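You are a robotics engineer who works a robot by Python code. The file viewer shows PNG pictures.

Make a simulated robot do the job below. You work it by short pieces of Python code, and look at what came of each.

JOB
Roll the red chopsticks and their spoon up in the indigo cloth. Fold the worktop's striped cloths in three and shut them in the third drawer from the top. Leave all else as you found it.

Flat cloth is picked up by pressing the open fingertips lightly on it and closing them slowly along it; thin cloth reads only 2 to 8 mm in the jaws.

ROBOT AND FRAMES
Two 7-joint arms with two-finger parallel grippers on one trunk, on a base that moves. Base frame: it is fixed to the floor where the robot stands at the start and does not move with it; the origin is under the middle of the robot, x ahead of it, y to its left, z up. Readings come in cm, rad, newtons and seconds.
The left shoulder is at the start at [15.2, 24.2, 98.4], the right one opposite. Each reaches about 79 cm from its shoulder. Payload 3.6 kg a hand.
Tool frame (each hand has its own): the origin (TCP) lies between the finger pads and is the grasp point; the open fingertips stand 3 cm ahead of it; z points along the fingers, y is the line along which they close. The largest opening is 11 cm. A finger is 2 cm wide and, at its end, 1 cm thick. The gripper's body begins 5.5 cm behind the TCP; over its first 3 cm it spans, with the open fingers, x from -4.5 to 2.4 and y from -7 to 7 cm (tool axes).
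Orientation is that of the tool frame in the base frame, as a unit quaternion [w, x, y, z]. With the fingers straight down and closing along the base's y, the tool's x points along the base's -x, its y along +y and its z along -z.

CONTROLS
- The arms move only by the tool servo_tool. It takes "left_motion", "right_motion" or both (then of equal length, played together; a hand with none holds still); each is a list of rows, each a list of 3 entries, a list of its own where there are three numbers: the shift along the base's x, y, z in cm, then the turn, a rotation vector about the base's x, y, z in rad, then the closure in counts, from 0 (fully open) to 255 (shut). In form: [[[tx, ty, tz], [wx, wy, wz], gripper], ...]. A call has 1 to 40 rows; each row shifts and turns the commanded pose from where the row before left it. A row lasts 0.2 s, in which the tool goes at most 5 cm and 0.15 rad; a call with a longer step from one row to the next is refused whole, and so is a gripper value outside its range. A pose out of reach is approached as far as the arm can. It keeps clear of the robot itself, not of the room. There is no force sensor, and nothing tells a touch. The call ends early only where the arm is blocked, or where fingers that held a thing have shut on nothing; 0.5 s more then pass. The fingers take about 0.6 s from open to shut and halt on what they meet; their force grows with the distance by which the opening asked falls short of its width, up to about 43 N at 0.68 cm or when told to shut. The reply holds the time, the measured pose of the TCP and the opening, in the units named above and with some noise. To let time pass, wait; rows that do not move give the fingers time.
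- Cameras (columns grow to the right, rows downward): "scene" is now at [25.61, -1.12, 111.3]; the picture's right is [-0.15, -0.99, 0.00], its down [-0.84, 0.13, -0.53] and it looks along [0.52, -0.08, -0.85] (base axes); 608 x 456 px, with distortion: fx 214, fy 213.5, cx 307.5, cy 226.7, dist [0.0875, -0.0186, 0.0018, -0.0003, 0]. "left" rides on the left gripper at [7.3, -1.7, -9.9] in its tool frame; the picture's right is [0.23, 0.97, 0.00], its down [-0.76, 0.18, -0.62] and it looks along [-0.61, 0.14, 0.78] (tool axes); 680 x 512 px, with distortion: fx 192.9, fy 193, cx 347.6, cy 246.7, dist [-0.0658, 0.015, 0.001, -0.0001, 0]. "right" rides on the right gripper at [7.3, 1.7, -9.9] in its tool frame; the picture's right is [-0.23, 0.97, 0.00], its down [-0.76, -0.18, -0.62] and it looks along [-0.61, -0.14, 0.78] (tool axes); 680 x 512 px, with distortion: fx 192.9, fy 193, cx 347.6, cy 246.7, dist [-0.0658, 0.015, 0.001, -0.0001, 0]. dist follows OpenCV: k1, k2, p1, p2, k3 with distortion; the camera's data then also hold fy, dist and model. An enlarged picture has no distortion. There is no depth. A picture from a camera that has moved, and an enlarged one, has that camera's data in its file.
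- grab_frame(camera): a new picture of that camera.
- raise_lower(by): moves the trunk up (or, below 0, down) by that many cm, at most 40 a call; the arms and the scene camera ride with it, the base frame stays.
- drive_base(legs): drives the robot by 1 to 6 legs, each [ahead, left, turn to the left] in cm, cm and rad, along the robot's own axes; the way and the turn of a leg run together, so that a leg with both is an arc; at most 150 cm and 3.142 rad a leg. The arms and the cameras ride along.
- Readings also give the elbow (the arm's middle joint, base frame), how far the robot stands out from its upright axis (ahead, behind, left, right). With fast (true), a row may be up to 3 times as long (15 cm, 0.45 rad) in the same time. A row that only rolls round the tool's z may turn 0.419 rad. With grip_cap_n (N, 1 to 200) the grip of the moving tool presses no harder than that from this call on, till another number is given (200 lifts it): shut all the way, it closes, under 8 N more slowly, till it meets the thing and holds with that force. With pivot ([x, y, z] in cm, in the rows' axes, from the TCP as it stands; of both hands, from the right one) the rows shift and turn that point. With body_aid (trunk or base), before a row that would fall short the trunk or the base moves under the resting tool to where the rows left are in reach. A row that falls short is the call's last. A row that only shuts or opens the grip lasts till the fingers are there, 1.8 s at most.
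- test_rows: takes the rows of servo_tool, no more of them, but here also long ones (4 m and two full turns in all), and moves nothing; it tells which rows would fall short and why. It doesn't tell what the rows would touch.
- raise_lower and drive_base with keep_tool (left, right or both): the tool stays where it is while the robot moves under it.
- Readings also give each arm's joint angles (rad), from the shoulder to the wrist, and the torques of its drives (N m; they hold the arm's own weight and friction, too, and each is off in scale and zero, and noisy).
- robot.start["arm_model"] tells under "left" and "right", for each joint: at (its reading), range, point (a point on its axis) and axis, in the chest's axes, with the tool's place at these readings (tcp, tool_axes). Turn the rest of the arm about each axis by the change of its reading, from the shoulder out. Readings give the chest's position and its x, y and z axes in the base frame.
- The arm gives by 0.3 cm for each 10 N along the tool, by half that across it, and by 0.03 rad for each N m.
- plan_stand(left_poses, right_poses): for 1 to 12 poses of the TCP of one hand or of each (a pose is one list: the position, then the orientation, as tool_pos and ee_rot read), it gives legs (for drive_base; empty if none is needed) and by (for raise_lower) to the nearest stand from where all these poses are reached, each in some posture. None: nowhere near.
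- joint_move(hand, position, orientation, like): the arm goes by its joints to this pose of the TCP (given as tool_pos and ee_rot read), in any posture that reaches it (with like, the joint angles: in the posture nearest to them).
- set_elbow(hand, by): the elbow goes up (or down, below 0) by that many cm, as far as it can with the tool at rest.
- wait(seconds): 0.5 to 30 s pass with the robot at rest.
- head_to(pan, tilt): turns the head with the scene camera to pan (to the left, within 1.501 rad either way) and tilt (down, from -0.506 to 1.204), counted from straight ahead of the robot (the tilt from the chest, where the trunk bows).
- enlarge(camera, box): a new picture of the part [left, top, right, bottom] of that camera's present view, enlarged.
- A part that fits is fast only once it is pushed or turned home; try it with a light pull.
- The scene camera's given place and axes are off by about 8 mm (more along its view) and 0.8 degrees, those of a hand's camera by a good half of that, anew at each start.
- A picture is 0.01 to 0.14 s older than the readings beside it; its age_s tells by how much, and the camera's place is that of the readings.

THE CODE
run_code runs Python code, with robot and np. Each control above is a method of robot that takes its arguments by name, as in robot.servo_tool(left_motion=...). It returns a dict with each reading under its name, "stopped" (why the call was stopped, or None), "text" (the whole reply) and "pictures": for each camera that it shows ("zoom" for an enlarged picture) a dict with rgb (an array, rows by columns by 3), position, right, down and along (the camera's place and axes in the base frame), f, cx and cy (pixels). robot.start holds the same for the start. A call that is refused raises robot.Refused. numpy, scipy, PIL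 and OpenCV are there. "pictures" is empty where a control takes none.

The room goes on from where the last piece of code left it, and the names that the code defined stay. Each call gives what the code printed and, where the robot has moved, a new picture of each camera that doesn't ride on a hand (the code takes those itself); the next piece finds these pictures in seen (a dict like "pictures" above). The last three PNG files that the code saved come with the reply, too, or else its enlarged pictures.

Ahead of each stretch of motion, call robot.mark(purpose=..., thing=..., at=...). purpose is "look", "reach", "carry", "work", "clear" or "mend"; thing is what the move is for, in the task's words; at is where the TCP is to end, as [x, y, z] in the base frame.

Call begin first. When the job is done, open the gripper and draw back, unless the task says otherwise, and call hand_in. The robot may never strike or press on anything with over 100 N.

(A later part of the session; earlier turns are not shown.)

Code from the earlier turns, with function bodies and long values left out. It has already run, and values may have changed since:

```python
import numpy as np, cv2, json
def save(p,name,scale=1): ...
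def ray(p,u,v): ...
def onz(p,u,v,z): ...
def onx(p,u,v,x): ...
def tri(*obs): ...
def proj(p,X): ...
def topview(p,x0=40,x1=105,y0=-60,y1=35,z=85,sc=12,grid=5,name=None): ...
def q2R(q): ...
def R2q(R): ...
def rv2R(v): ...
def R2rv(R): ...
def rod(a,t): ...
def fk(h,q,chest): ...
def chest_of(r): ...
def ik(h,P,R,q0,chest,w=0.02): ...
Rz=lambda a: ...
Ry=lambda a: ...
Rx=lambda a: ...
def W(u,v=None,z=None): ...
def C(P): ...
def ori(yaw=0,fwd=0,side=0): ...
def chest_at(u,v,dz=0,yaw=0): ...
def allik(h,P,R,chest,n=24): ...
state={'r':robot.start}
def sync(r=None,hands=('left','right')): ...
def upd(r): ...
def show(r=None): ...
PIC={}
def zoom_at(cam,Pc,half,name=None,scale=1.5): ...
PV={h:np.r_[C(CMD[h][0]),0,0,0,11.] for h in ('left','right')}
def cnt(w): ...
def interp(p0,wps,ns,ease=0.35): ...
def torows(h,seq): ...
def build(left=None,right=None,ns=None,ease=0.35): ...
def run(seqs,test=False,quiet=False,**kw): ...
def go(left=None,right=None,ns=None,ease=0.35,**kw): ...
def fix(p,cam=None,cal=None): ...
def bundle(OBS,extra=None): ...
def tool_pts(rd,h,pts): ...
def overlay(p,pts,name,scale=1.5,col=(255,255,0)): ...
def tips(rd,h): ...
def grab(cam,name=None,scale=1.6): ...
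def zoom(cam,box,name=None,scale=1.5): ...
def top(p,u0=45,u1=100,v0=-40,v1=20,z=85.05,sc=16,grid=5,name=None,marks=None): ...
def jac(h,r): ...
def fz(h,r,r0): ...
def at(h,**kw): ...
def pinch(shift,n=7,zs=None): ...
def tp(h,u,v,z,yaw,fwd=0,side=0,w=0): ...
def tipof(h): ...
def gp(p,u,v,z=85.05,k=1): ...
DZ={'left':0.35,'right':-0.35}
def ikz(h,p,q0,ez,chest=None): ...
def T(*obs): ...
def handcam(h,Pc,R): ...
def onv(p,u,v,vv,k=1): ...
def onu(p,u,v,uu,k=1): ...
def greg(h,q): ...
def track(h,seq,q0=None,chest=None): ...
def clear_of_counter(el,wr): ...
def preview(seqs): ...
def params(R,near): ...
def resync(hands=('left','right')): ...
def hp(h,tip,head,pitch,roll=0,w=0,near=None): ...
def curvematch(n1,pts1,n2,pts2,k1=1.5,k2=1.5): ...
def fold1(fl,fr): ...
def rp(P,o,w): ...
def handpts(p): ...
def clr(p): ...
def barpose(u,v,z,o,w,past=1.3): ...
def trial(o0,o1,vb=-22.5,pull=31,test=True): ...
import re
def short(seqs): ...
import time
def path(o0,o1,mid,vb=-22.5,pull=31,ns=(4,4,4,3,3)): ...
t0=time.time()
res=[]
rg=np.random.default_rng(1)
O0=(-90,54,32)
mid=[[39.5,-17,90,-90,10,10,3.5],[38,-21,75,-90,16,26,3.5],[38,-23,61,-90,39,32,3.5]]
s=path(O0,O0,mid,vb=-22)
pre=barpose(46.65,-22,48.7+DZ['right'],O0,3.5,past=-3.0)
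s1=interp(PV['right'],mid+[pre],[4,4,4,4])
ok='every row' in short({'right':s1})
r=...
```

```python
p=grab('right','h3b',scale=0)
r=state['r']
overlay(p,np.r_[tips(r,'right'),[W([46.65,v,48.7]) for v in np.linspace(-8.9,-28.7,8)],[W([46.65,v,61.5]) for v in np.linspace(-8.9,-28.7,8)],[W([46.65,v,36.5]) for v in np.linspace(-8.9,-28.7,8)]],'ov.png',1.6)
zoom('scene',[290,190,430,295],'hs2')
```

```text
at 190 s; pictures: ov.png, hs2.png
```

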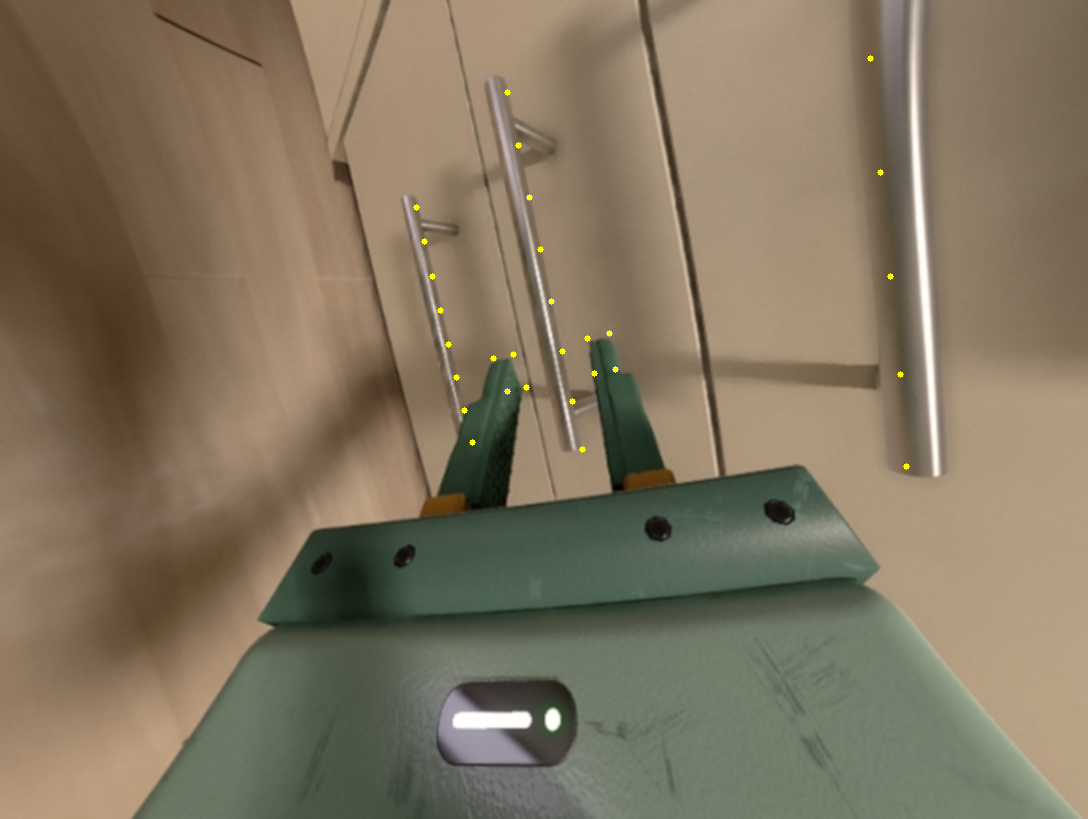

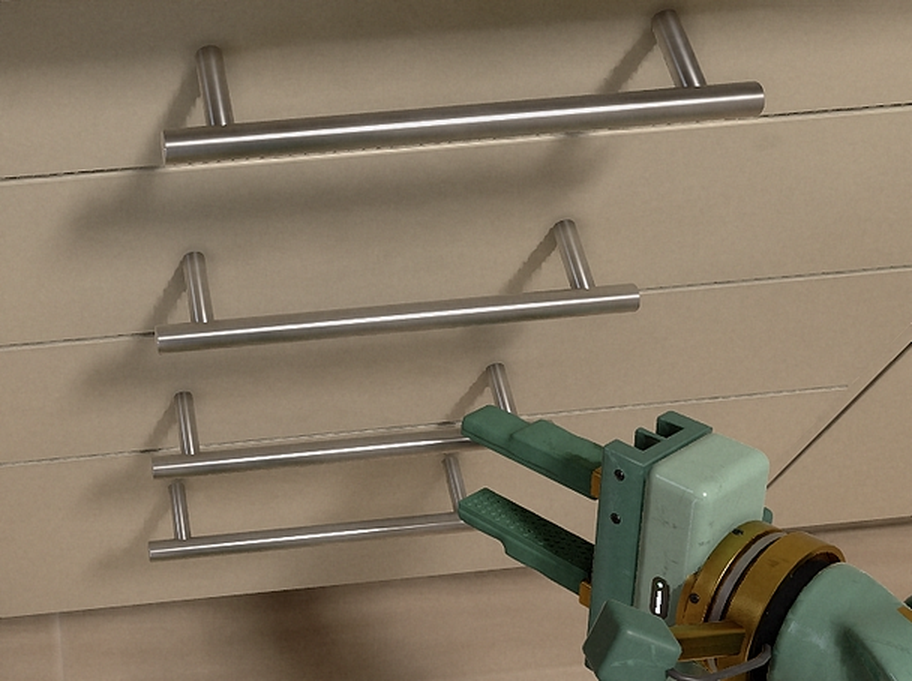

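```python
BAR=np.array([46.25,-22,48.45])
g=barpose(*BAR,O0,2.9,past=1.35)
s1=interp(PV['right'],[g],[4]); s2=np.array([np.r_[g[:6],0]]*2)
s3=np.array([barpose(BAR[0]-29*t,BAR[1],BAR[2],O0,0,past=1.35) for t in np.arange(1,16)/15])
tx=short({'right':np.r_[s1,s2,s3]}); print(tx)
if 'every row' in tx:
    robot.mark(purpose='reach',thing='handle of the third drawer',at=W(g[:3]).tolist())
    r=run({'right':np.r_[s1,s2]})
    grab('right','h3c')
```

```text
every row is in reach
right rows 6 max step 1.25 cm 0.000 rad
t 192.3 stopped None
  left uvz [49.24 10.45 96.13] err [-0.03  0.01  0.02] rot [-0.    -0.003 -0.   ] w 3.52 q [2.32, 0.7, -1.48, 2.06, 2.21, -2.01, 0.46] tau [12.36, -0.37, 6.15, -2.01, -0.41, -0.15, 0.02]
  right uvz [ 44.95 -22.82  49.25] err [-0.17  0.06 -0.02] rot [-0.002  0.003 -0.003] w 1.16 q [0.34, 0.7, -0.73, 1.63, -2.57, 0.11, -1.31] tau [7.78, 4.48, 4.32, 6.77, 0.29, -1.8, 0.55]
at 192 s; pictures: scene, h3c.png
```

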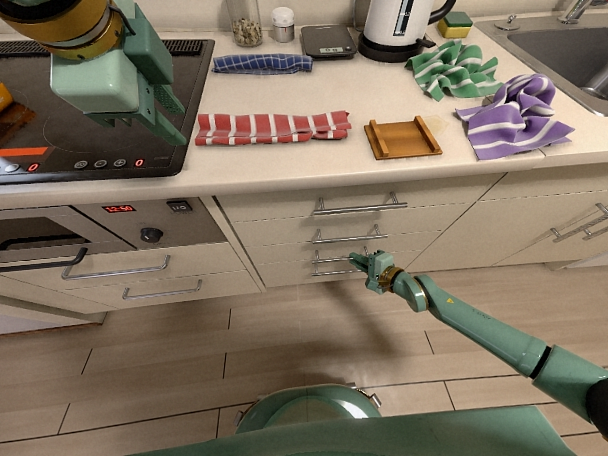

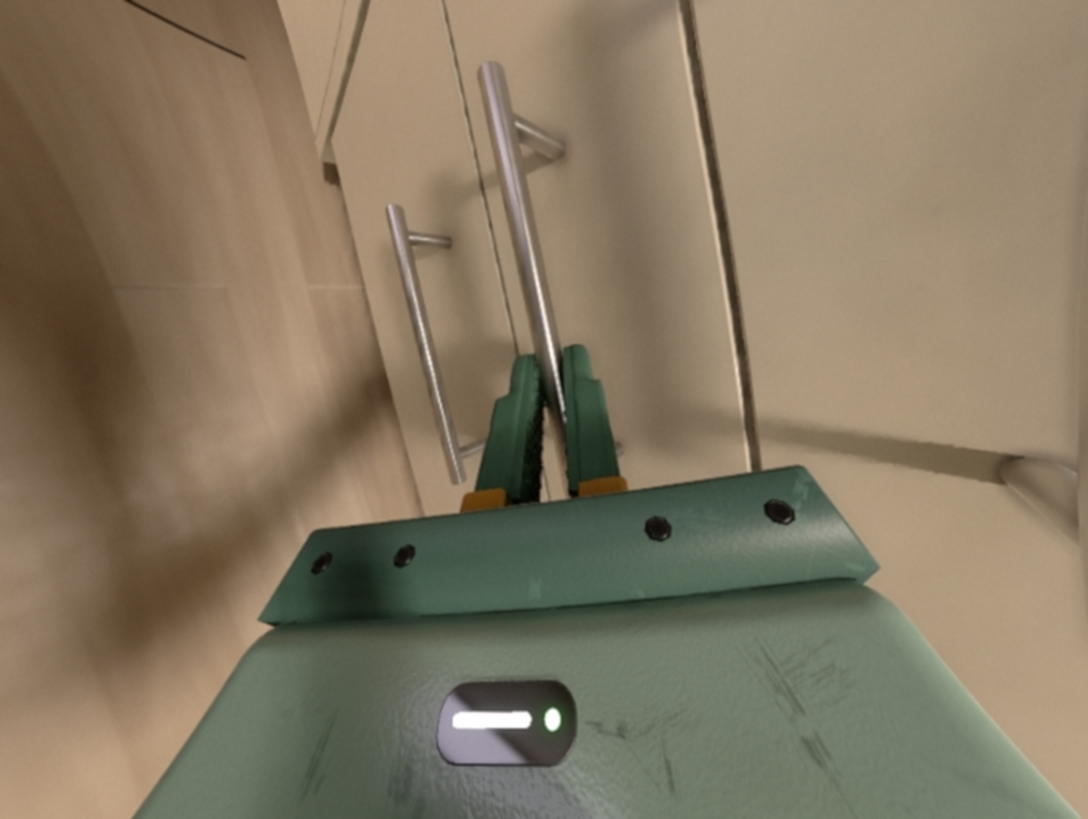

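```python
e=at('right',du=-25)
s=interp(PV['right'],[e],[16],ease=0.15)
tx=short({'right':s}); print(tx)
if 'every row' in tx:
    robot.mark(purpose='work',thing='third drawer (pull open)',at=W(e[:3]).tolist())
    r=run({'right':s})
    grab('right','h3d'); grab('scene','h3ds')
```

```text
every row is in reach
right rows 16 max step 2.22 cm 0.000 rad
t 195.9 stopped None
  left uvz [49.23 10.45 96.13] err [-0.04  0.01  0.02] rot [-0.    -0.003 -0.   ] w 3.52 q [2.31, 0.7, -1.48, 2.06, 2.21, -2.0, 0.46] tau [12.17, -0.84, 6.09, -2.37, -0.4, -0.12, -0.02]
  right uvz [ 20.1  -23.08  49.49] err [-0.02 -0.21  0.22] rot [-0.003 -0.005 -0.005] w 1.16 q [-0.46, 0.71, -0.5, 1.89, -2.38, -0.28, -1.7] tau [-7.26, 2.46, -3.7, 4.38, 0.09, 0.4, 0.65]
at 196 s; pictures: scene, h3d.png, h3ds.png
```

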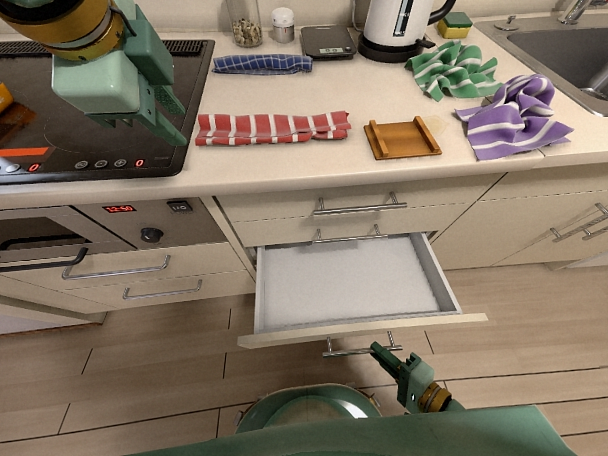

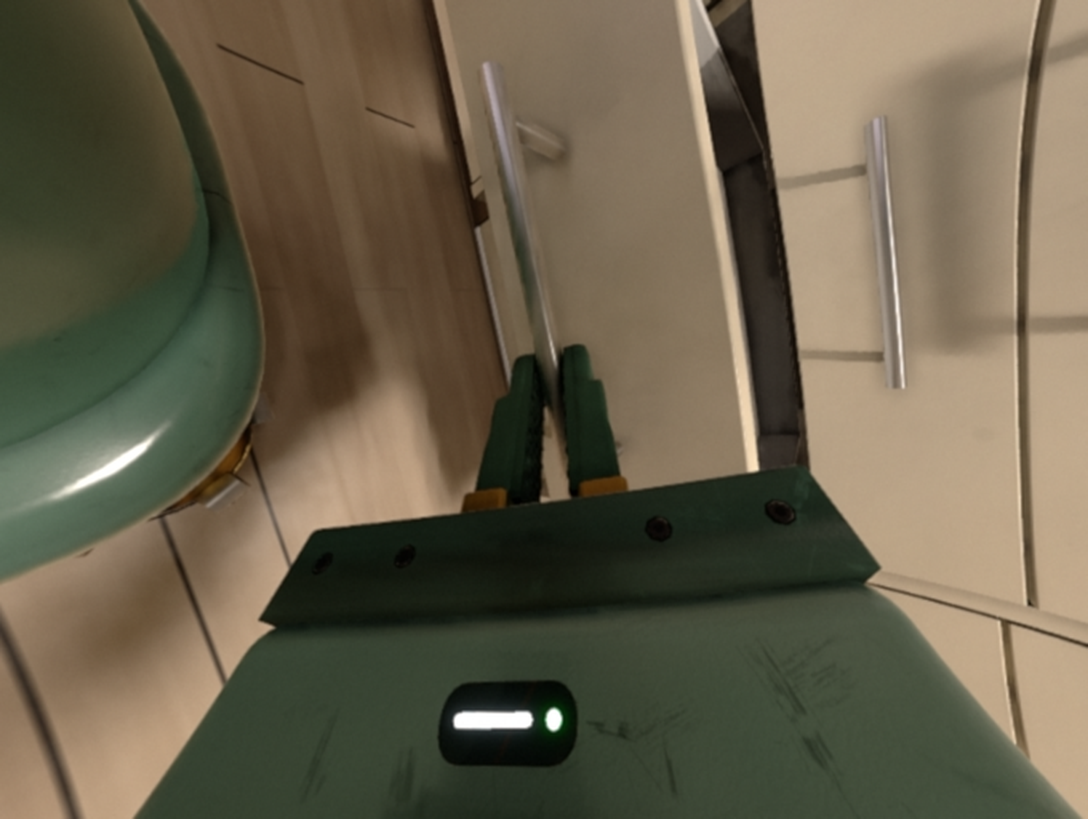

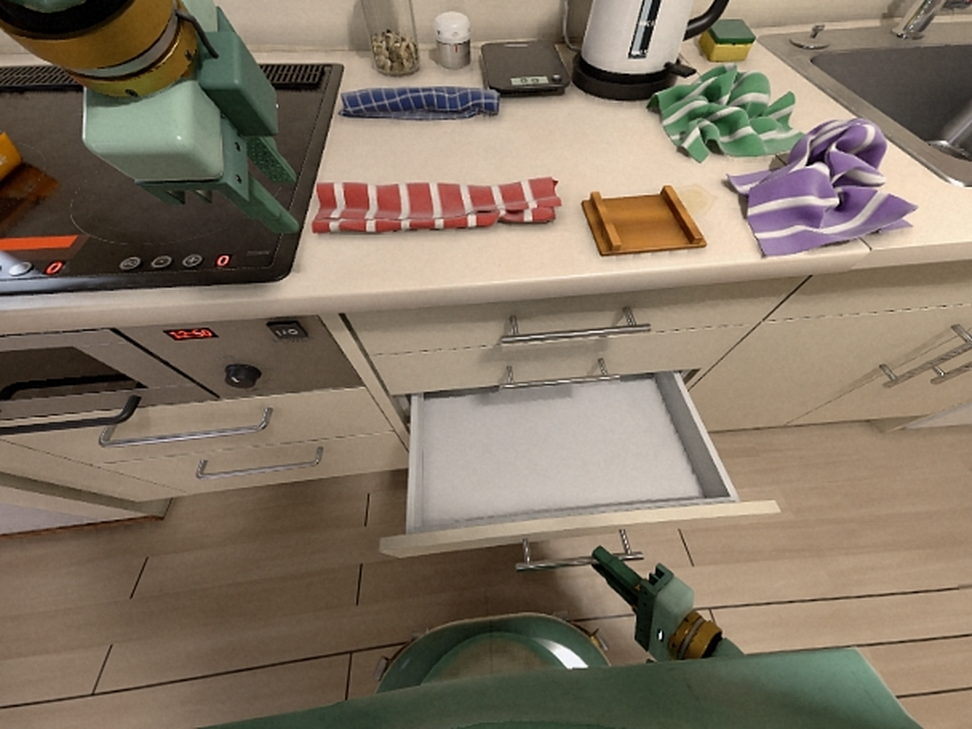

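```python
zoom('scene',[390,220,510,340],'dr_r'); zoom('scene',[220,235,340,355],'dr_l')
print(PIC['dr_r']['rgb'].shape)
```

```text
(454, 608, 3)
at 196 s; pictures: dr_r.png, dr_l.png
```

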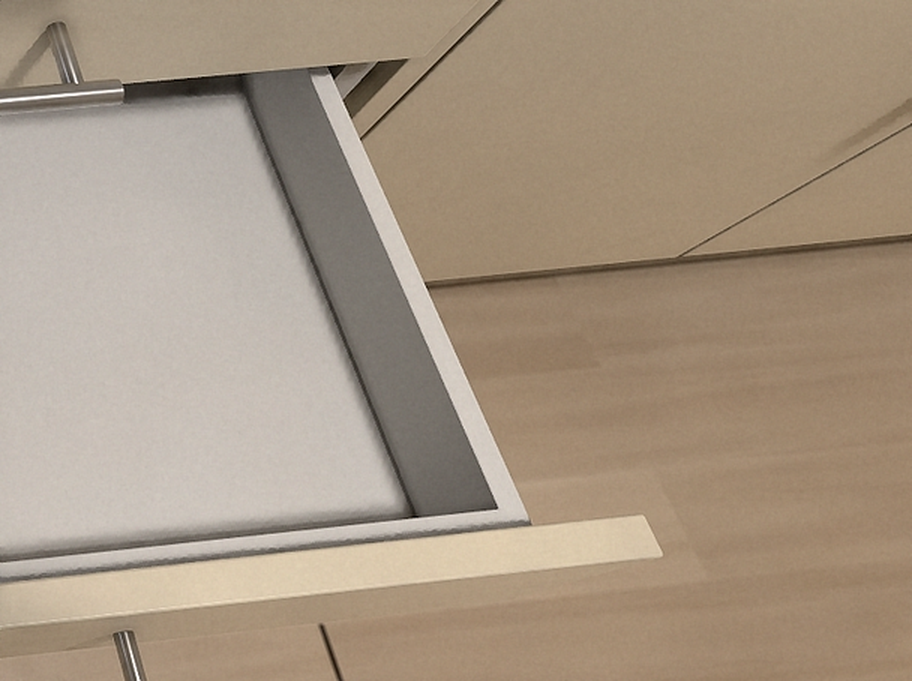

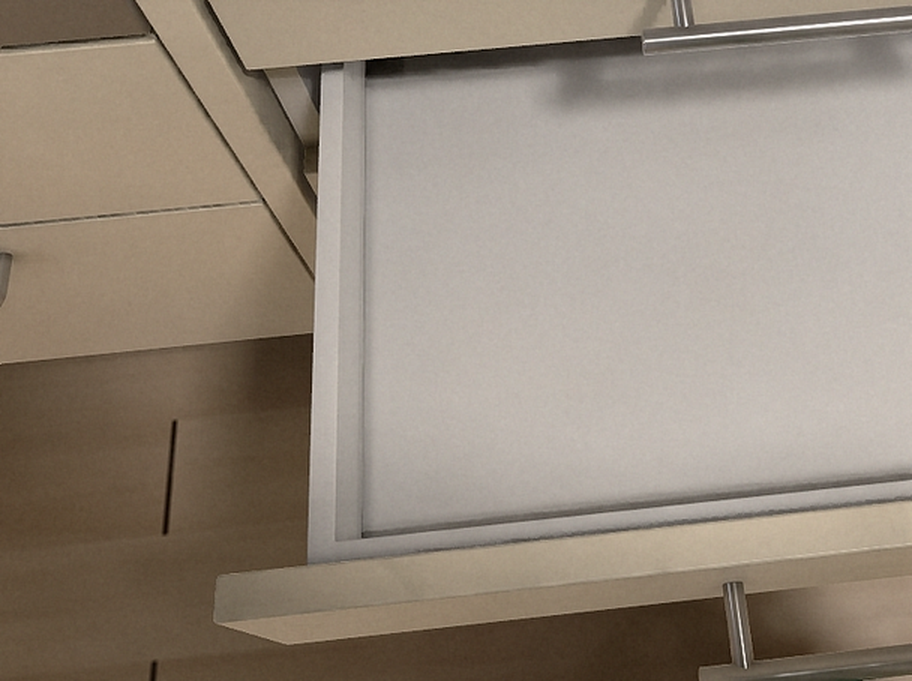

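```python
R_,L_=PIC['dr_r'],PIC['dr_l']
print('cam',C(fix(R_)['position']))
for uu in(24.4,):
    print('front top outer R',onu(R_,662,555,uu,1.5),'L',onu(L_,215,620,uu,1.5),'L bottom',onu(L_,286,643,uu,1.5),'post',onu(L_,733,583,uu,1.5))
for z in(55,55.5):
    print(z,'front top',gp(R_,662,555,z,1.5),gp(R_,643,516,z,1.5),gp(L_,215,620,z,1.5),gp(L_,216,576,z,1.5))
print('drawer 2 lower edge',onu(R_,412,58,49.5,1.5),onu(L_,247,70,49.5,1.5))
for z in(51,52,53,54):
    a=gp(R_,498,509,z,1.5); b=gp(L_,335,541,z,1.5); print(z,'box top inner corners',a,b,'outer',gp(R_,527,520,z,1.5),gp(L_,308,562,z,1.5),'far',gp(R_,308,69,z,1.5),gp(L_,343,64,z,1.5))
    print('   floor by right wall',onv(R_,414,515,a[1],1.5),onv(R_,243,92,gp(R_,308,69,z,1.5)[1],1.5),'left',onv(L_,362,536,b[1],1.5))
```

```text
cam [ 19.93812267  -4.90325593 111.89630179]
front top outer R [ 24.4 -38.   68.5] L [24.4  7.2 67.5] L bottom [24.4  7.3 57.1] post [24.4 -9.6 61.7]
55 front top [ 25.78 -48.29  55.  ] [ 27.37 -48.3   55.  ] [25.66 10.65 55.  ] [27.26 10.73 55.  ]
55.5 front top [ 25.73 -47.91  55.5 ] [ 27.31 -47.92  55.5 ] [25.61 10.52 55.5 ] [27.2  10.59 55.5 ]
drawer 2 lower edge [ 49.5 -46.2  57.3] [49.5 10.4 56.8]
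51 box top inner corners [ 28.84 -44.8   51.  ] [28.69  6.68 51.  ] outer [ 28.24 -45.92  51.  ] [27.95  7.84 51.  ] far [ 52.78 -44.82  51.  ] [52.5   6.79 51.  ]
   floor by right wall [ 30.  -44.8  44.2] [ 55.4 -44.8  43.9] left [29.8  6.7 44. ]
52 box top inner corners [ 28.69 -44.15  52.  ] [28.55  6.49 52.  ] outer [ 28.1  -45.24  52.  ] [27.82  7.63 52.  ] far [ 52.24 -44.17  52.  ] [51.96  6.59 52.  ]
   floor by right wall [ 29.8 -44.2  45.3] [ 54.8 -44.2  45. ] left [29.6  6.5 45.1]
53 box top inner corners [ 28.54 -43.49  53.  ] [28.4  6.3 53. ] outer [ 27.97 -44.57  53.  ] [27.69  7.42 53.  ] far [ 51.7  -43.51  53.  ] [51.43  6.4  53.  ]
   floor by right wall [ 29.6 -43.5  46.4] [ 54.2 -43.5  46.1] left [29.5  6.3 46.2]
54 box top inner corners [ 28.4  -42.84  54.  ] [28.26  6.11 54.  ] outer [ 27.83 -43.9   54.  ] [27.56  7.21 54.  ] far [ 51.16 -42.86  54.  ] [50.89  6.21 54.  ]
   floor by right wall [ 29.5 -42.8  47.5] [ 53.6 -42.9  47.2] left [29.3  6.1 47.4]
at 196 s; pictures: none, as the robot has not moved
```

```python
p=PIC['h3d']; print('cam',C(fix(p)['position']))
for px in[(135,2),(175,90),(200,170),(210,220),(190,70),(235,200),(262,330)]:
    print(px,onv(p,*px,-3.9,1.6),onv(p,*px,-9,1.6))
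print('bar ends by scene',gp(PIC['h3ds'],517,568,48.7,1.6),gp(PIC['h3ds'],642,555,48.7,1.6))
overlay(PIC['h3ds'],tips(state['r'],'right'),'ov.png',1.6)
e=at('right',du=-6); s=interp(PV['right'],[e],[5],ease=0.15); print(short({'right':s}))
```

```text
cam [ 11.34330555 -21.35127225  58.21743663]
(135, 2) [12.1 -3.9 39.1] [11.9 -9.  44.7]
(175, 90) [12.3 -3.9 35.4] [12. -9. 42.]
(200, 170) [12.4 -3.9 29. ] [12.1 -9.  37.5]
(210, 220) [12.4 -3.9 22.2] [12.1 -9.  32.7]
(190, 70) [13.  -3.9 37. ] [12.5 -9.  43.2]
(235, 200) [14.  -3.9 26. ] [13.2 -9.  35.4]
(262, 330) [ 16.4  -3.9 -19.4] [15.  -9.   3.3]
bar ends by scene [21.87 -8.93 48.7 ] [ 22.   -28.67  48.7 ]
every row is in reach
at 196 s; pictures: scene, ov.png
```

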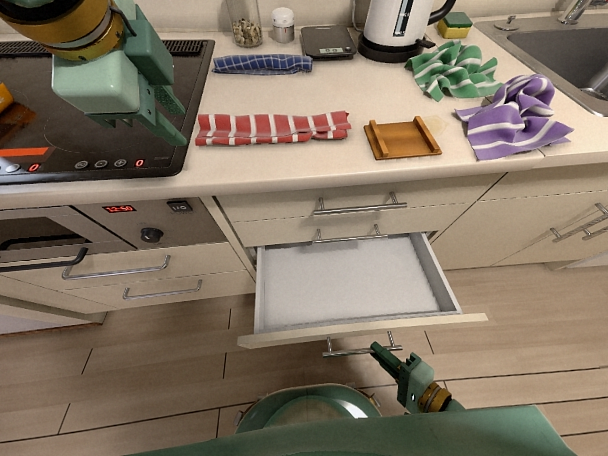

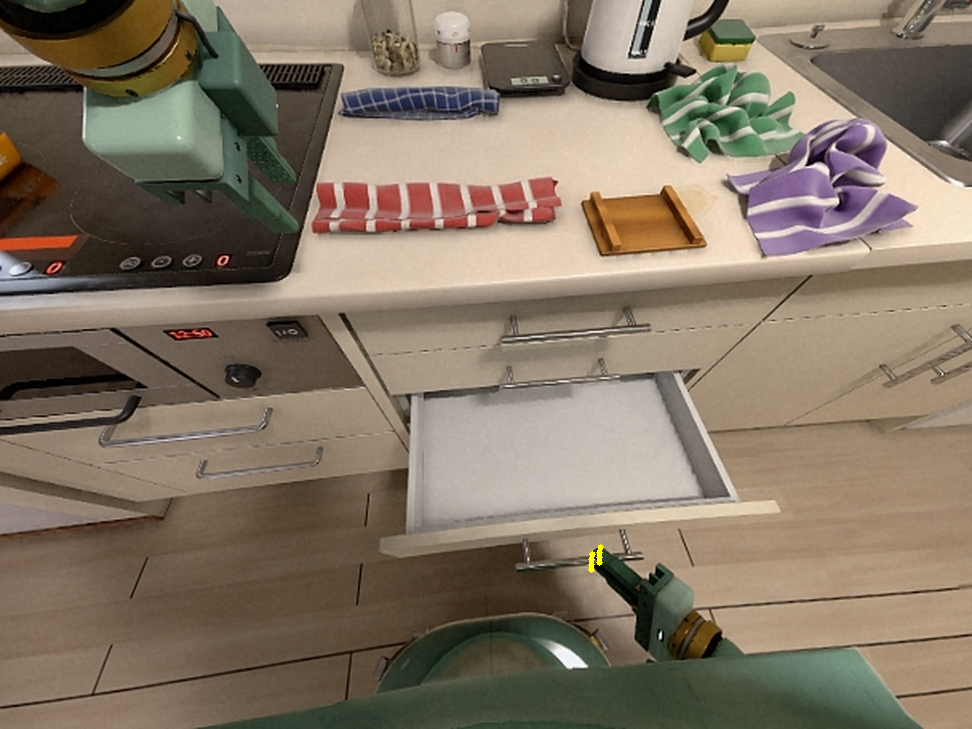

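```python
e=at('right',du=-5.5); s=interp(PV['right'],[e],[5],ease=0.15)
robot.mark(purpose='work',thing='third drawer (pull open)',at=W(e[:3]).tolist())
r=run({'right':s})
zoom('scene',[185,80,365,200],'rs0')
zoom('scene',[225,225,505,385],'dr0')
grab('left','rs0l')
```

```text
right rows 5 max step 1.55 cm 0.000 rad
t 197.3 stopped None
  left uvz [49.21 10.44 96.14] err [-0.06 -0.    0.03] rot [-0.    -0.003 -0.   ] w 3.52 q [2.31, 0.7, -1.48, 2.06, 2.21, -2.0, 0.46] tau [12.14, -0.74, 5.95, -2.38, -0.42, -0.13, -0.05]
  right uvz [ 14.6  -23.11  49.54] err [-0.01 -0.23  0.27] rot [-0.002 -0.008 -0.005] w 1.16 q [-0.56, 0.72, -0.54, 1.85, -2.38, -0.45, -1.67] tau [-8.32, 1.67, -4.22, 3.24, -0.01, 0.58, 0.58]
at 197 s; pictures: scene, rs0.png, dr0.png, rs0l.png
```

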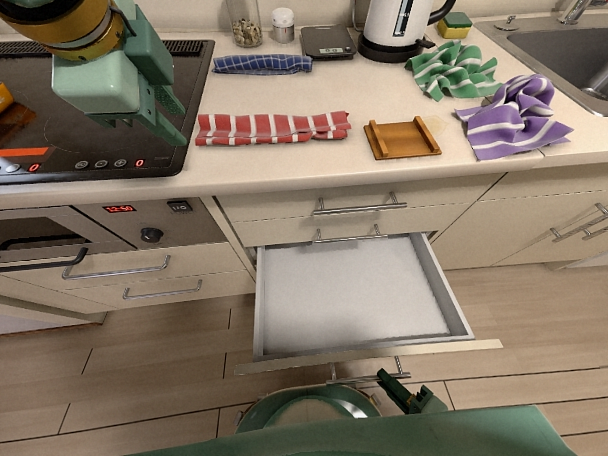

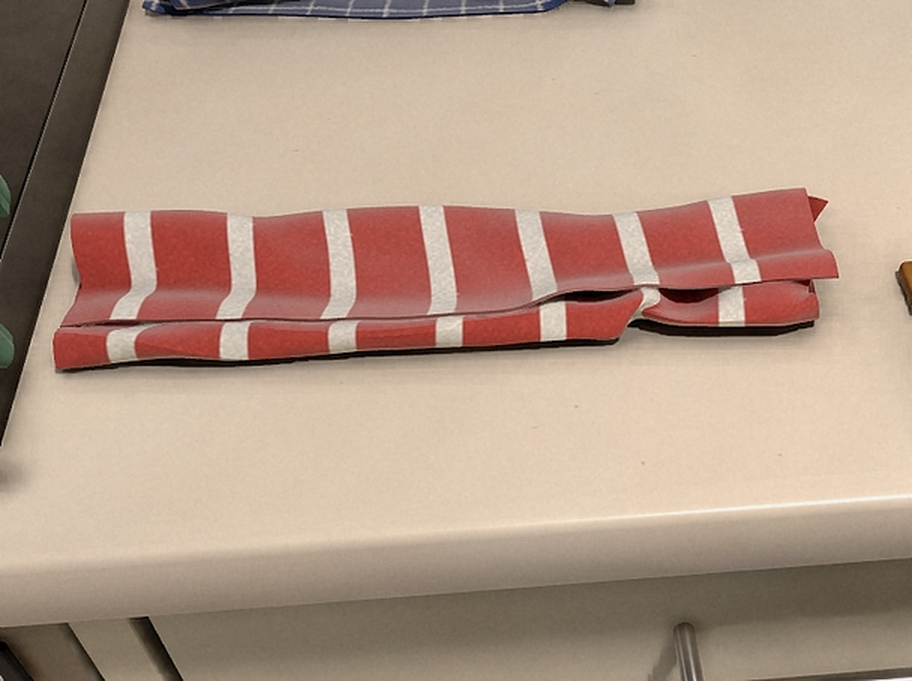

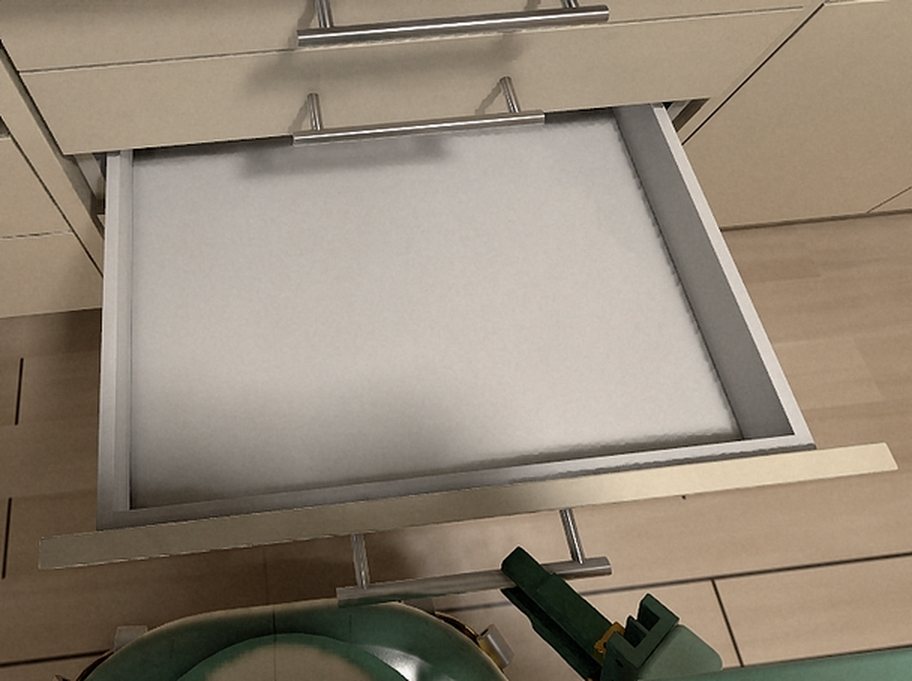

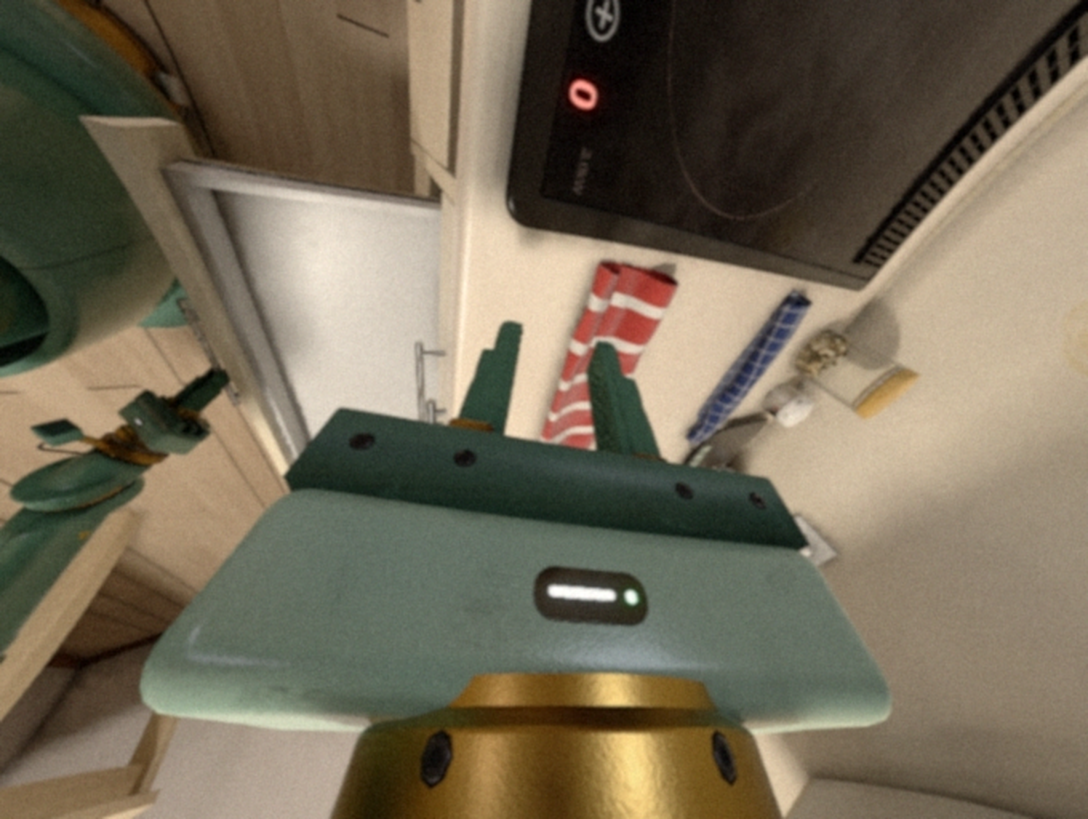

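```python
zoom('left',[40,60,220,300],'drl')
p=PIC['rs0']
print('near edge',[gp(p,*x,85.9,1.5)[:2].tolist() for x in[(55,362),(180,358),(290,350),(450,342),(590,336),(680,318),(815,315)]])
print('near shadow',[gp(p,*x,85.05,1.5)[:2].tolist() for x in[(57,373),(180,368),(290,360),(450,352),(590,346),(680,335),(815,328)]])
print('hem',[gp(p,*x,86.3,1.5)[:2].tolist() for x in[(62,323),(180,320),(290,321),(450,315),(590,291),(680,287),(836,277)]])
print('far',[gp(p,*x,86.5,1.5)[:2].tolist() for x in[(72,214),(180,211),(290,214),(450,207),(590,213),(680,202),(806,189)]])
```

```text
near edge [[56.03, 12.21], [55.83, 7.7], [55.9, 3.72], [55.81, -2.15], [55.66, -7.33], [56.4, -10.8], [56.09, -15.9]]
near shadow [[56.56, 12.58], [56.41, 8.04], [56.48, 3.97], [56.38, -2.05], [56.23, -7.36], [56.56, -10.86], [56.48, -16.1]]
hem [[57.74, 12.08], [57.5, 7.75], [57.05, 3.69], [56.84, -2.21], [57.8, -7.52], [57.72, -10.94], [57.77, -16.98]]
far [[64.52, 12.74], [64.32, 8.46], [63.69, 4.05], [63.56, -2.34], [62.6, -7.92], [63.03, -11.61], [63.46, -16.86]]
at 197 s; pictures: drl.png
```

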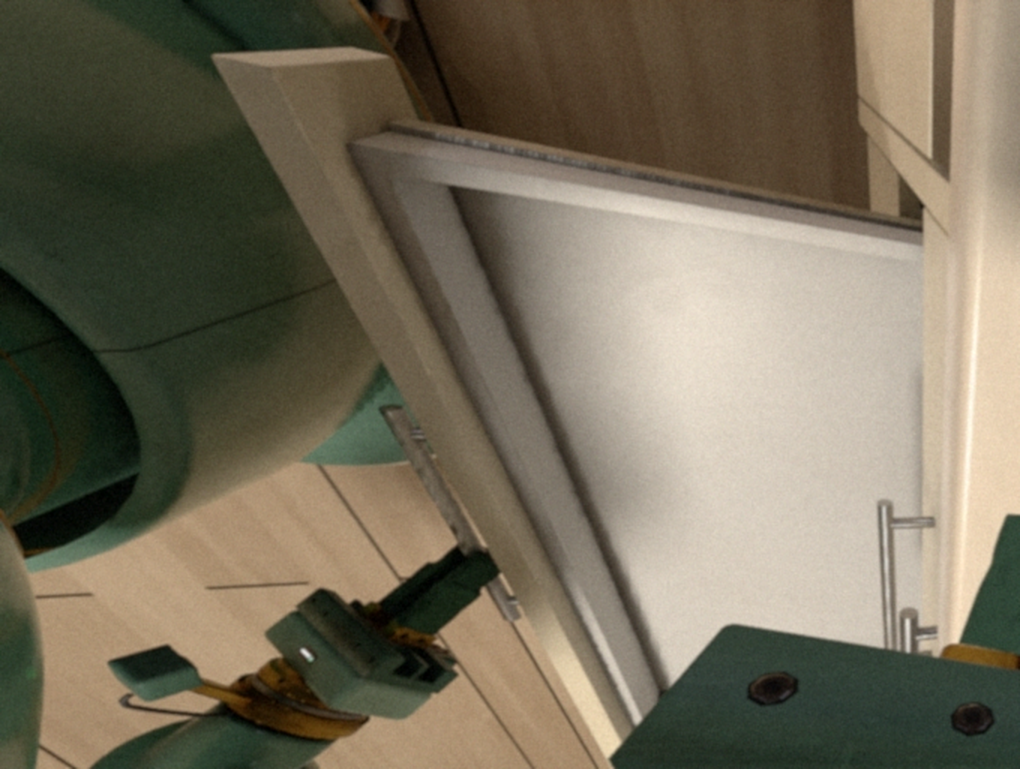

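```python
a=T(('drl',213,55,1.5),('dr0',40,569,1.5)); b=T(('drl',276,66,1.5),('dr0',40,537,1.5)); c=T(('drl',393,177,1.5),('dr0',112,513,1.5)); h_=T(('drl',385,408,1.5),('dr0',338,597,1.5))
print('panel top outer',a,'inner',b,'box inner top',c,'bar left end',h_)
p=PIC['drl']
for uu in(c[0][0]-.5,c[0][0],c[0][0]+.5): print(uu,'floor',onu(p,448,186,uu,1.5),onu(p,660,690,uu,1.5),'top',onu(p,393,177,uu,1.5),onu(p,638,722,uu,1.5),'panel bottom',onu(p,392,57,uu-1.3,1.5))
print(T(('rs0l',600,263,1.6),('rs0',54,333,1.5)),T(('rs0l',619,264,1.6),('rs0',62,322,1.5)),T(('rs0l',676,279,1.6),('rs0',72,214,1.5)))
zoom('left',[330,150,430,290],'rs0z')
```

```text
panel top outer (array([20.17, 10.99, 53.49]), [0.03, 0.03]) inner (array([22.03, 11.11, 53.51]), [0.05, 0.05]) box inner top (array([23.22,  6.71, 50.66]), [0.17, 0.17]) bar left end (array([16.31, -9.  , 47.05]), [0.08, 0.08])
22.72 floor [22.7  4.8 42.2] [ 22.7 -48.   40.1] top [22.7  6.2 49. ] [ 22.7 -43.3  49.1] panel bottom [21.4 10.9 38.7]
23.22 floor [23.2  5.1 43.7] [ 23.2 -46.4  41.6] top [23.2  6.5 50.3] [ 23.2 -41.8  50.4] panel bottom [21.9 11.1 40.2]
23.72 floor [23.7  5.5 45.2] [ 23.7 -44.8  43.2] top [23.7  6.8 51.7] [ 23.7 -40.3  51.8] panel bottom [22.4 11.3 41.8]
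(array([57.17, 12.62, 85.83]), [0.45, 0.45]) (array([59.03, 12.78, 85.27]), [0.18, 0.18]) (array([64.14, 12.67, 86.57]), [0.14, 0.14])
at 197 s; pictures: rs0z.png
```

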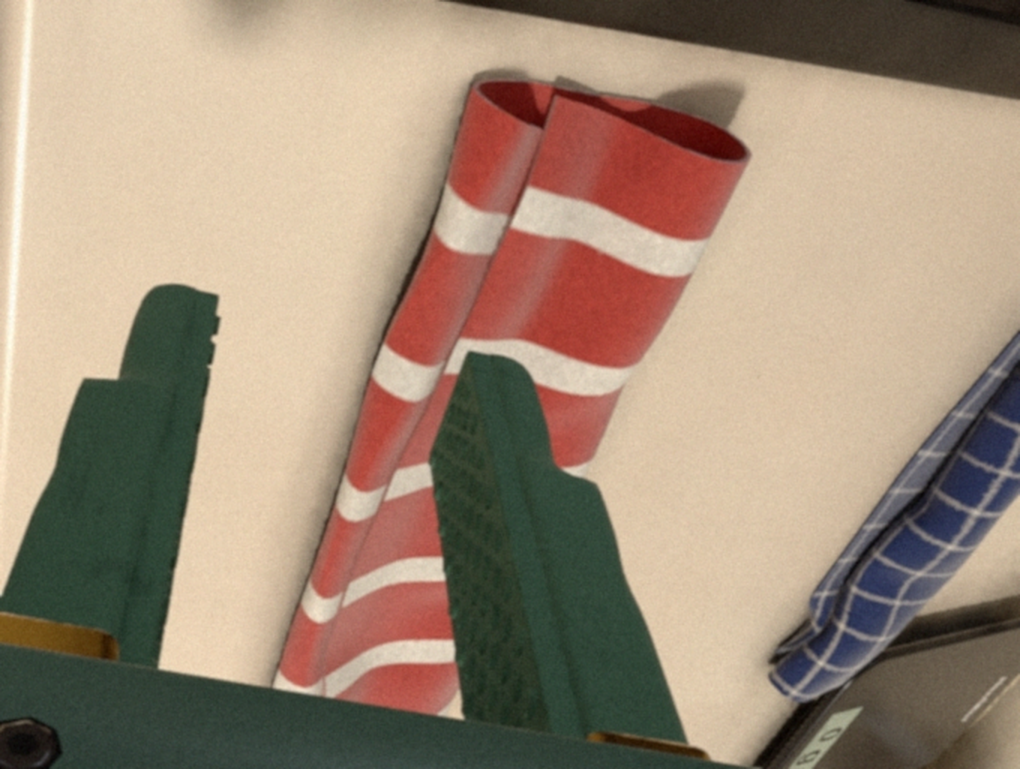

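```python
def clr_dr(p,ufront=19.8):
    P=handpts(p)
    d1=np.hypot(np.maximum(np.maximum(ufront-P[:,0],P[:,0]-ufront-1.9),0),np.maximum(P[:,2]-55.2,0)).min()
    d2=np.hypot(np.maximum(np.maximum(ufront-P[:,0],P[:,0]-ufront-3.1),0),np.maximum(P[:,2]-52.3,0)).min()
    d=[np.hypot(P[:,0]-46.25,P[:,2]-z).min()-.6 for z in(74.75,61.6)]
    d.append(np.hypot(np.maximum(47.3-P[:,0],0),np.maximum(np.maximum(P[:,2]-85,81.5-P[:,2]),0)).min())
    d.append(np.hypot(np.maximum(49.4-P[:,0],0),np.maximum(np.maximum(P[:,2]-82,55.3-P[:,2]),0)).min())
    return np.round([min(d1,d2)]+d+[P[:,2].min()-45.1],1)
preR=tp('right',57.3,-12.5,89.5,-90,6,0,4.6); preL=tp('left',57.6,7.7,89.5,-90,6,0,4.6)
a0=PV['right'].copy(); op=a0.copy(); op[6]=2.8
zf=C(ori(*O0)[:,2]); w1=op.copy(); w1[:3]-=3.2*zf
def up_path(m2,m3,m4,m5):
    s0=np.array([op]); s=interp(op,[w1,m2,m3,m4,m5,preR],[2,3,4,4,5,5]); return np.r_[s0,s]
res=[]; t0=time.time()
cands=[([13.5,-26.5,59,-90,54,32,3],[26,-25,63,-90,44,33,3.5],[37,-21,75,-90,16,26,4],[43,-15.5,93,-90,9,8,4.6])]
for i in range(300):
    cands.append(([rg.uniform(13,15),rg.uniform(-28,-25),rg.uniform(58,61),-90,rg.uniform(45,54),rg.uniform(28,38),3],[rg.uniform(23,29),rg.uniform(-26,-21),rg.uniform(62,67),-90,rg.uniform(28,46),rg.uniform(25,38),3.5],[rg.uniform(35,38),rg.uniform(-22,-18),76,-90,rg.uniform(10,22),rg.uniform(18,30),4],[43,-15.5,93,-90,9,8,4.6]))
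for c_ in cands:
    s=up_path(*c_); rows=torows('right',s)
    mt=max(np.linalg.norm(x[0]) for x in rows); mr=max(np.linalg.norm(x[1]) for x in rows)
    if mt>4.95 or mr>.149: continue
    c=np.min([clr_dr(p) for p in s[2:]],0)
    tx=robot.test_rows(right_motion=rows)['text']
    n=len(re.findall(r'\d+',tx.split('(')[0])) if 'short' in tx.split('(')[0] else 0
    res.append((n,c.tolist(),[np.round(x).tolist() for x in c_],tx[:150],c_))
    if time.time()-t0>25: break
print(len(res),sum(x[0]==0 for x in res))
for x in res[:1]+sorted(res,key=lambda x:x[0])[:6]: print(x[:4])
```

```text
102 0
(12, [3.0, 5.1, 12.6, 3.7, 6.8, 1.4], [[14.0, -28.0, 60.0, -90.0, 46.0, 37.0, 3.0], [26.0, -22.0, 67.0, -90.0, 39.0, 30.0, 4.0], [36.0, -21.0, 76.0, -90.0, 19.0, 25.0, 4.0], [43.0, -16.0, 93.0, -90.0, 9.0, 8.0, 5.0]], 'right hand would fall short: row 9, 10, 11, 12, 13, 14, 15, 16, 17, 18, 19, 20 (row 9: joint 4 at its end (1 is at the shoulder); short by 3.3 cm and ')
(8, [1.7, 4.7, 10.8, 3.2, 6.0, 1.4], [[15.0, -26.0, 59.0, -90.0, 49.0, 35.0, 3.0], [27.0, -23.0, 62.0, -90.0, 41.0, 37.0, 4.0], [37.0, -19.0, 76.0, -90.0, 18.0, 29.0, 4.0], [43.0, -16.0, 93.0, -90.0, 9.0, 8.0, 5.0]], 'right hand would fall short: row 12, 13, 14, 15, 16, 17, 18, 19 (row 12: joint 4 at its end (1 is at the shoulder); short by 4.3 cm and 0.105 rad; ano')
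(8, [1.6, 3.9, 9.1, 2.0, 4.8, 1.4], [[15.0, -26.0, 60.0, -90.0, 47.0, 28.0, 3.0], [28.0, -21.0, 62.0, -90.0, 37.0, 33.0, 4.0], [38.0, -22.0, 76.0, -90.0, 14.0, 29.0, 4.0], [43.0, -16.0, 93.0, -90.0, 9.0, 8.0, 5.0]], 'right hand would fall short: row 12, 13, 14, 15, 16, 17, 18, 19 (row 12: joint 4 at its end (1 is at the shoulder); short by 3.4 cm and 0.105 rad; ano')
(9, [2.0, 4.9, 10.3, 3.5, 6.2, 1.4], [[13.0, -25.0, 59.0, -90.0, 47.0, 30.0, 3.0], [28.0, -25.0, 63.0, -90.0, 33.0, 31.0, 4.0], [36.0, -20.0, 76.0, -90.0, 16.0, 28.0, 4.0], [43.0, -16.0, 93.0, -90.0, 9.0, 8.0, 5.0]], 'right hand would fall short: row 11, 12, 13, 14, 15, 16, 17, 18, 19 (row 11: joint 4 at its end (1 is at the shoulder); short by 2.3 cm and 0.052 rad;')
(9, [1.4, 5.0, 10.5, 3.4, 6.0, 1.4], [[14.0, -25.0, 59.0, -90.0, 45.0, 30.0, 3.0], [28.0, -22.0, 62.0, -90.0, 32.0, 34.0, 4.0], [36.0, -20.0, 76.0, -90.0, 14.0, 28.0, 4.0], [43.0, -16.0, 93.0, -90.0, 9.0, 8.0, 5.0]], 'right hand would fall short: row 11, 12, 13, 14, 15, 16, 17, 18, 19 (row 11: joint 4 at its end (1 is at the shoulder); short by 1.2 cm and 0.035 rad;')
(9, [1.6, 5.7, 12.4, 3.8, 6.8, 1.4], [[15.0, -28.0, 58.0, -90.0, 47.0, 37.0, 3.0], [26.0, -24.0, 63.0, -90.0, 36.0, 36.0, 4.0], [35.0, -20.0, 76.0, -90.0, 19.0, 22.0, 4.0], [43.0, -16.0, 93.0, -90.0, 9.0, 8.0, 5.0]], 'right hand would fall short: row 11, 12, 13, 14, 15, 16, 17, 18, 19 (row 11: joint 4 at its end (1 is at the shoulder); short by 2.9 cm and 0.07 rad; ')
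(9, [2.7, 5.7, 11.7, 3.8, 6.8, 1.4], [[14.0, -25.0, 60.0, -90.0, 45.0, 37.0, 3.0], [27.0, -22.0, 63.0, -90.0, 30.0, 36.0, 4.0], [35.0, -21.0, 76.0, -90.0, 15.0, 21.0, 4.0], [43.0, -16.0, 93.0, -90.0, 9.0, 8.0, 5.0]], 'right hand would fall short: row 11, 12, 13, 14, 15, 16, 17, 18, 19 (row 11: joint 4 at its end (1 is at the shoulder); short by 3.3 cm and 0.087 rad;')
at 197 s; pictures: scene
```

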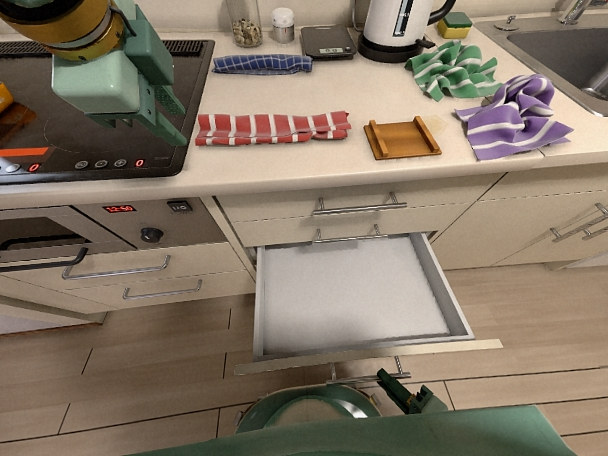

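```python
ch=chest_of(state['r']); q=np.array(state['r']['right_joint angles'])
for j4 in(2.51,2.4,2.3,2.2,2.1):
    q2=q.copy(); q2[3]=j4; pts=fk('right',q2,ch)[2]; print(j4,np.linalg.norm(pts[5]-pts[1]).round(1),end='; ')
print('shoulder',C(pts[1]).round(1))
s=up_path(*sorted(res,key=lambda x:x[0])[1][4])
for i,(p_,o) in enumerate(zip(s,track('right',s))): print(i+1,p_.round(0),o[0].round(2),o[1].round(0),np.linalg.norm(o[2]-C(pts[1])).round(1),round(o[3],2),round(o[4],3))
print(robot.test_rows(right_motion=torows('right',s))['text'])
```

```text
2.51 24.3; 2.4 27.3; 2.3 29.9; 2.2 32.5; 2.1 35.0; shoulder [  9.9 -28.2  98.5]
1 [ 15. -23.  49. -90.  54.  32.   3.] [-0.55  0.71 -0.55  1.85 -2.38 -0.44 -1.67] [ -8. -47.  82.] 40.9 0.0 0.0
2 [ 13. -24.  50. -90.  54.  32.   3.] [-0.59  0.74 -0.54  1.86 -2.38 -0.48 -1.65] [ -8. -48.  83.] 40.7 0.0 0.0
3 [ 12. -25.  51. -90.  54.  32.   3.] [-0.64  0.77 -0.52  1.88 -2.37 -0.51 -1.64] [ -9. -49.  84.] 40.1 0.0 0.0
4 [ 13. -25.  53. -90.  53.  31.   3.] [-0.76  0.79 -0.42  2.01 -2.34 -0.44 -1.71] [-10. -49.  86.] 37.3 0.0 0.0
5 [ 14. -26.  57. -90.  50.  29.   3.] [-0.92  0.75 -0.23  2.19 -2.33 -0.25 -1.82] [-12. -49.  90.] 32.7 0.0 0.0
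6 [ 15. -26.  60. -90.  47.  28.   3.] [-1.01  0.68 -0.09  2.32 -2.35 -0.06 -1.87] [-14. -48.  91.] 29.3 0.0 0.0
7 [ 17. -25.  60. -90.  45.  29.   3.] [-0.96  0.62 -0.04  2.39 -2.42  0.17 -1.88] [-14. -46.  90.] 27.4 0.0 0.0
8 [ 21. -23.  61. -90.  43.  31.   3.] [-0.8   0.55 -0.04  2.44 -2.55  0.45 -1.83] [-14. -45.  86.] 26.2 0.0 0.0
9 [ 25. -22.  61. -90.  40.  33.   3.] [-0.59  0.53 -0.08  2.46 -2.66  0.72 -1.77] [-11. -44.  81.] 25.7 0.0 0.0
10 [ 28. -21.  62. -90.  37.  33.   4.] [-0.4   0.54 -0.11  2.46 -2.73  0.94 -1.69] [ -7. -44.  77.] 25.6 0.0 0.0
11 [ 31. -21.  64. -90.  32.  33.   4.] [-0.22  0.59 -0.12  2.5  -2.78  1.2  -1.58] [ -2. -45.  75.] 24.6 0.0 0.0
12 [ 34. -21.  68. -90.  24.  32.   4.] [ 0.05  0.69 -0.15  2.51 -2.73  1.52 -1.47] [  5. -48.  74.] 24.2 0.17 0.023
13 [ 36. -21.  72. -90.  18.  30.   4.] [ 0.36  0.75 -0.22  2.51 -2.69  1.81 -1.35] [ 12. -49.  75.] 24.2 0.06 0.009
14 [ 38. -22.  76. -90.  14.  29.   4.] [ 0.62  0.77 -0.29  2.49 -2.64  2.01 -1.29] [ 18. -49.  77.] 24.9 0.0 0.0
15 [ 39. -21.  80. -90.  12.  26.   4.] [ 0.88  0.77 -0.38  2.46 -2.64  2.19 -1.24] [ 23. -49.  79.] 25.6 0.0 0.0
16 [ 40. -20.  84. -90.  11.  21.   4.] [ 1.19  0.73 -0.53  2.41 -2.65  2.38 -1.19] [ 29. -48.  83.] 26.9 0.0 0.0
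17 [ 41. -18.  89. -90.  10.  16.   4.] [ 1.47  0.66 -0.69  2.33 -2.66  2.54 -1.16] [ 34. -46.  89.] 29.2 0.0 0.0
18 [ 42. -17.  92. -90.  10.  11.   5.] [ 1.68  0.59 -0.81  2.22 -2.66  2.63 -1.16] [ 37. -44.  93.] 32.0 0.0 0.0
19 [ 43. -16.  93. -90.   9.   8.   5.] [ 1.78  0.54 -0.9   2.12 -2.67  2.66 -1.19] [ 38. -42.  96.] 34.4 0.0 0.0
20 [ 45. -15.  93. -90.   8.   6.   5.] [ 1.83  0.5  -0.97  2.01 -2.68  2.65 -1.23] [ 38. -41.  97.] 37.1 0.0 0.0
21 [ 49. -14.  93. -90.   8.   4.   5.] [ 1.87  0.45 -1.04  1.86 -2.7   2.61 -1.3 ] [ 39. -40.  98.] 40.6 0.0 0.0
22 [ 52. -13.  92. -90.   7.   2.   5.] [ 1.91  0.4  -1.09  1.69 -2.71  2.57 -1.37] [ 40. -38.  98.] 44.3 0.0 0.0
23 [ 55. -13.  92. -90.   6.   1.   5.] [ 1.94  0.34 -1.14  1.52 -2.72  2.53 -1.44] [ 40. -36.  99.] 47.4 0.0 0.0
24 [ 57. -12.  92. -90.   6.   0.   5.] [ 1.96  0.3  -1.16  1.42 -2.72  2.5  -1.49] [ 40. -35. 100.] 49.4 0.0 0.0
right hand would fall short: row 12, 13, 14, 15, 16, 17, 18, 19 (row 12: joint 4 at its end (1 is at the shoulder); short by 3.4 cm and 0.105 rad; another posture of the arm reaches the last pose; with body_aid the robot looks for a place from which the rows are in reach)
at 197 s; pictures: scene
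```

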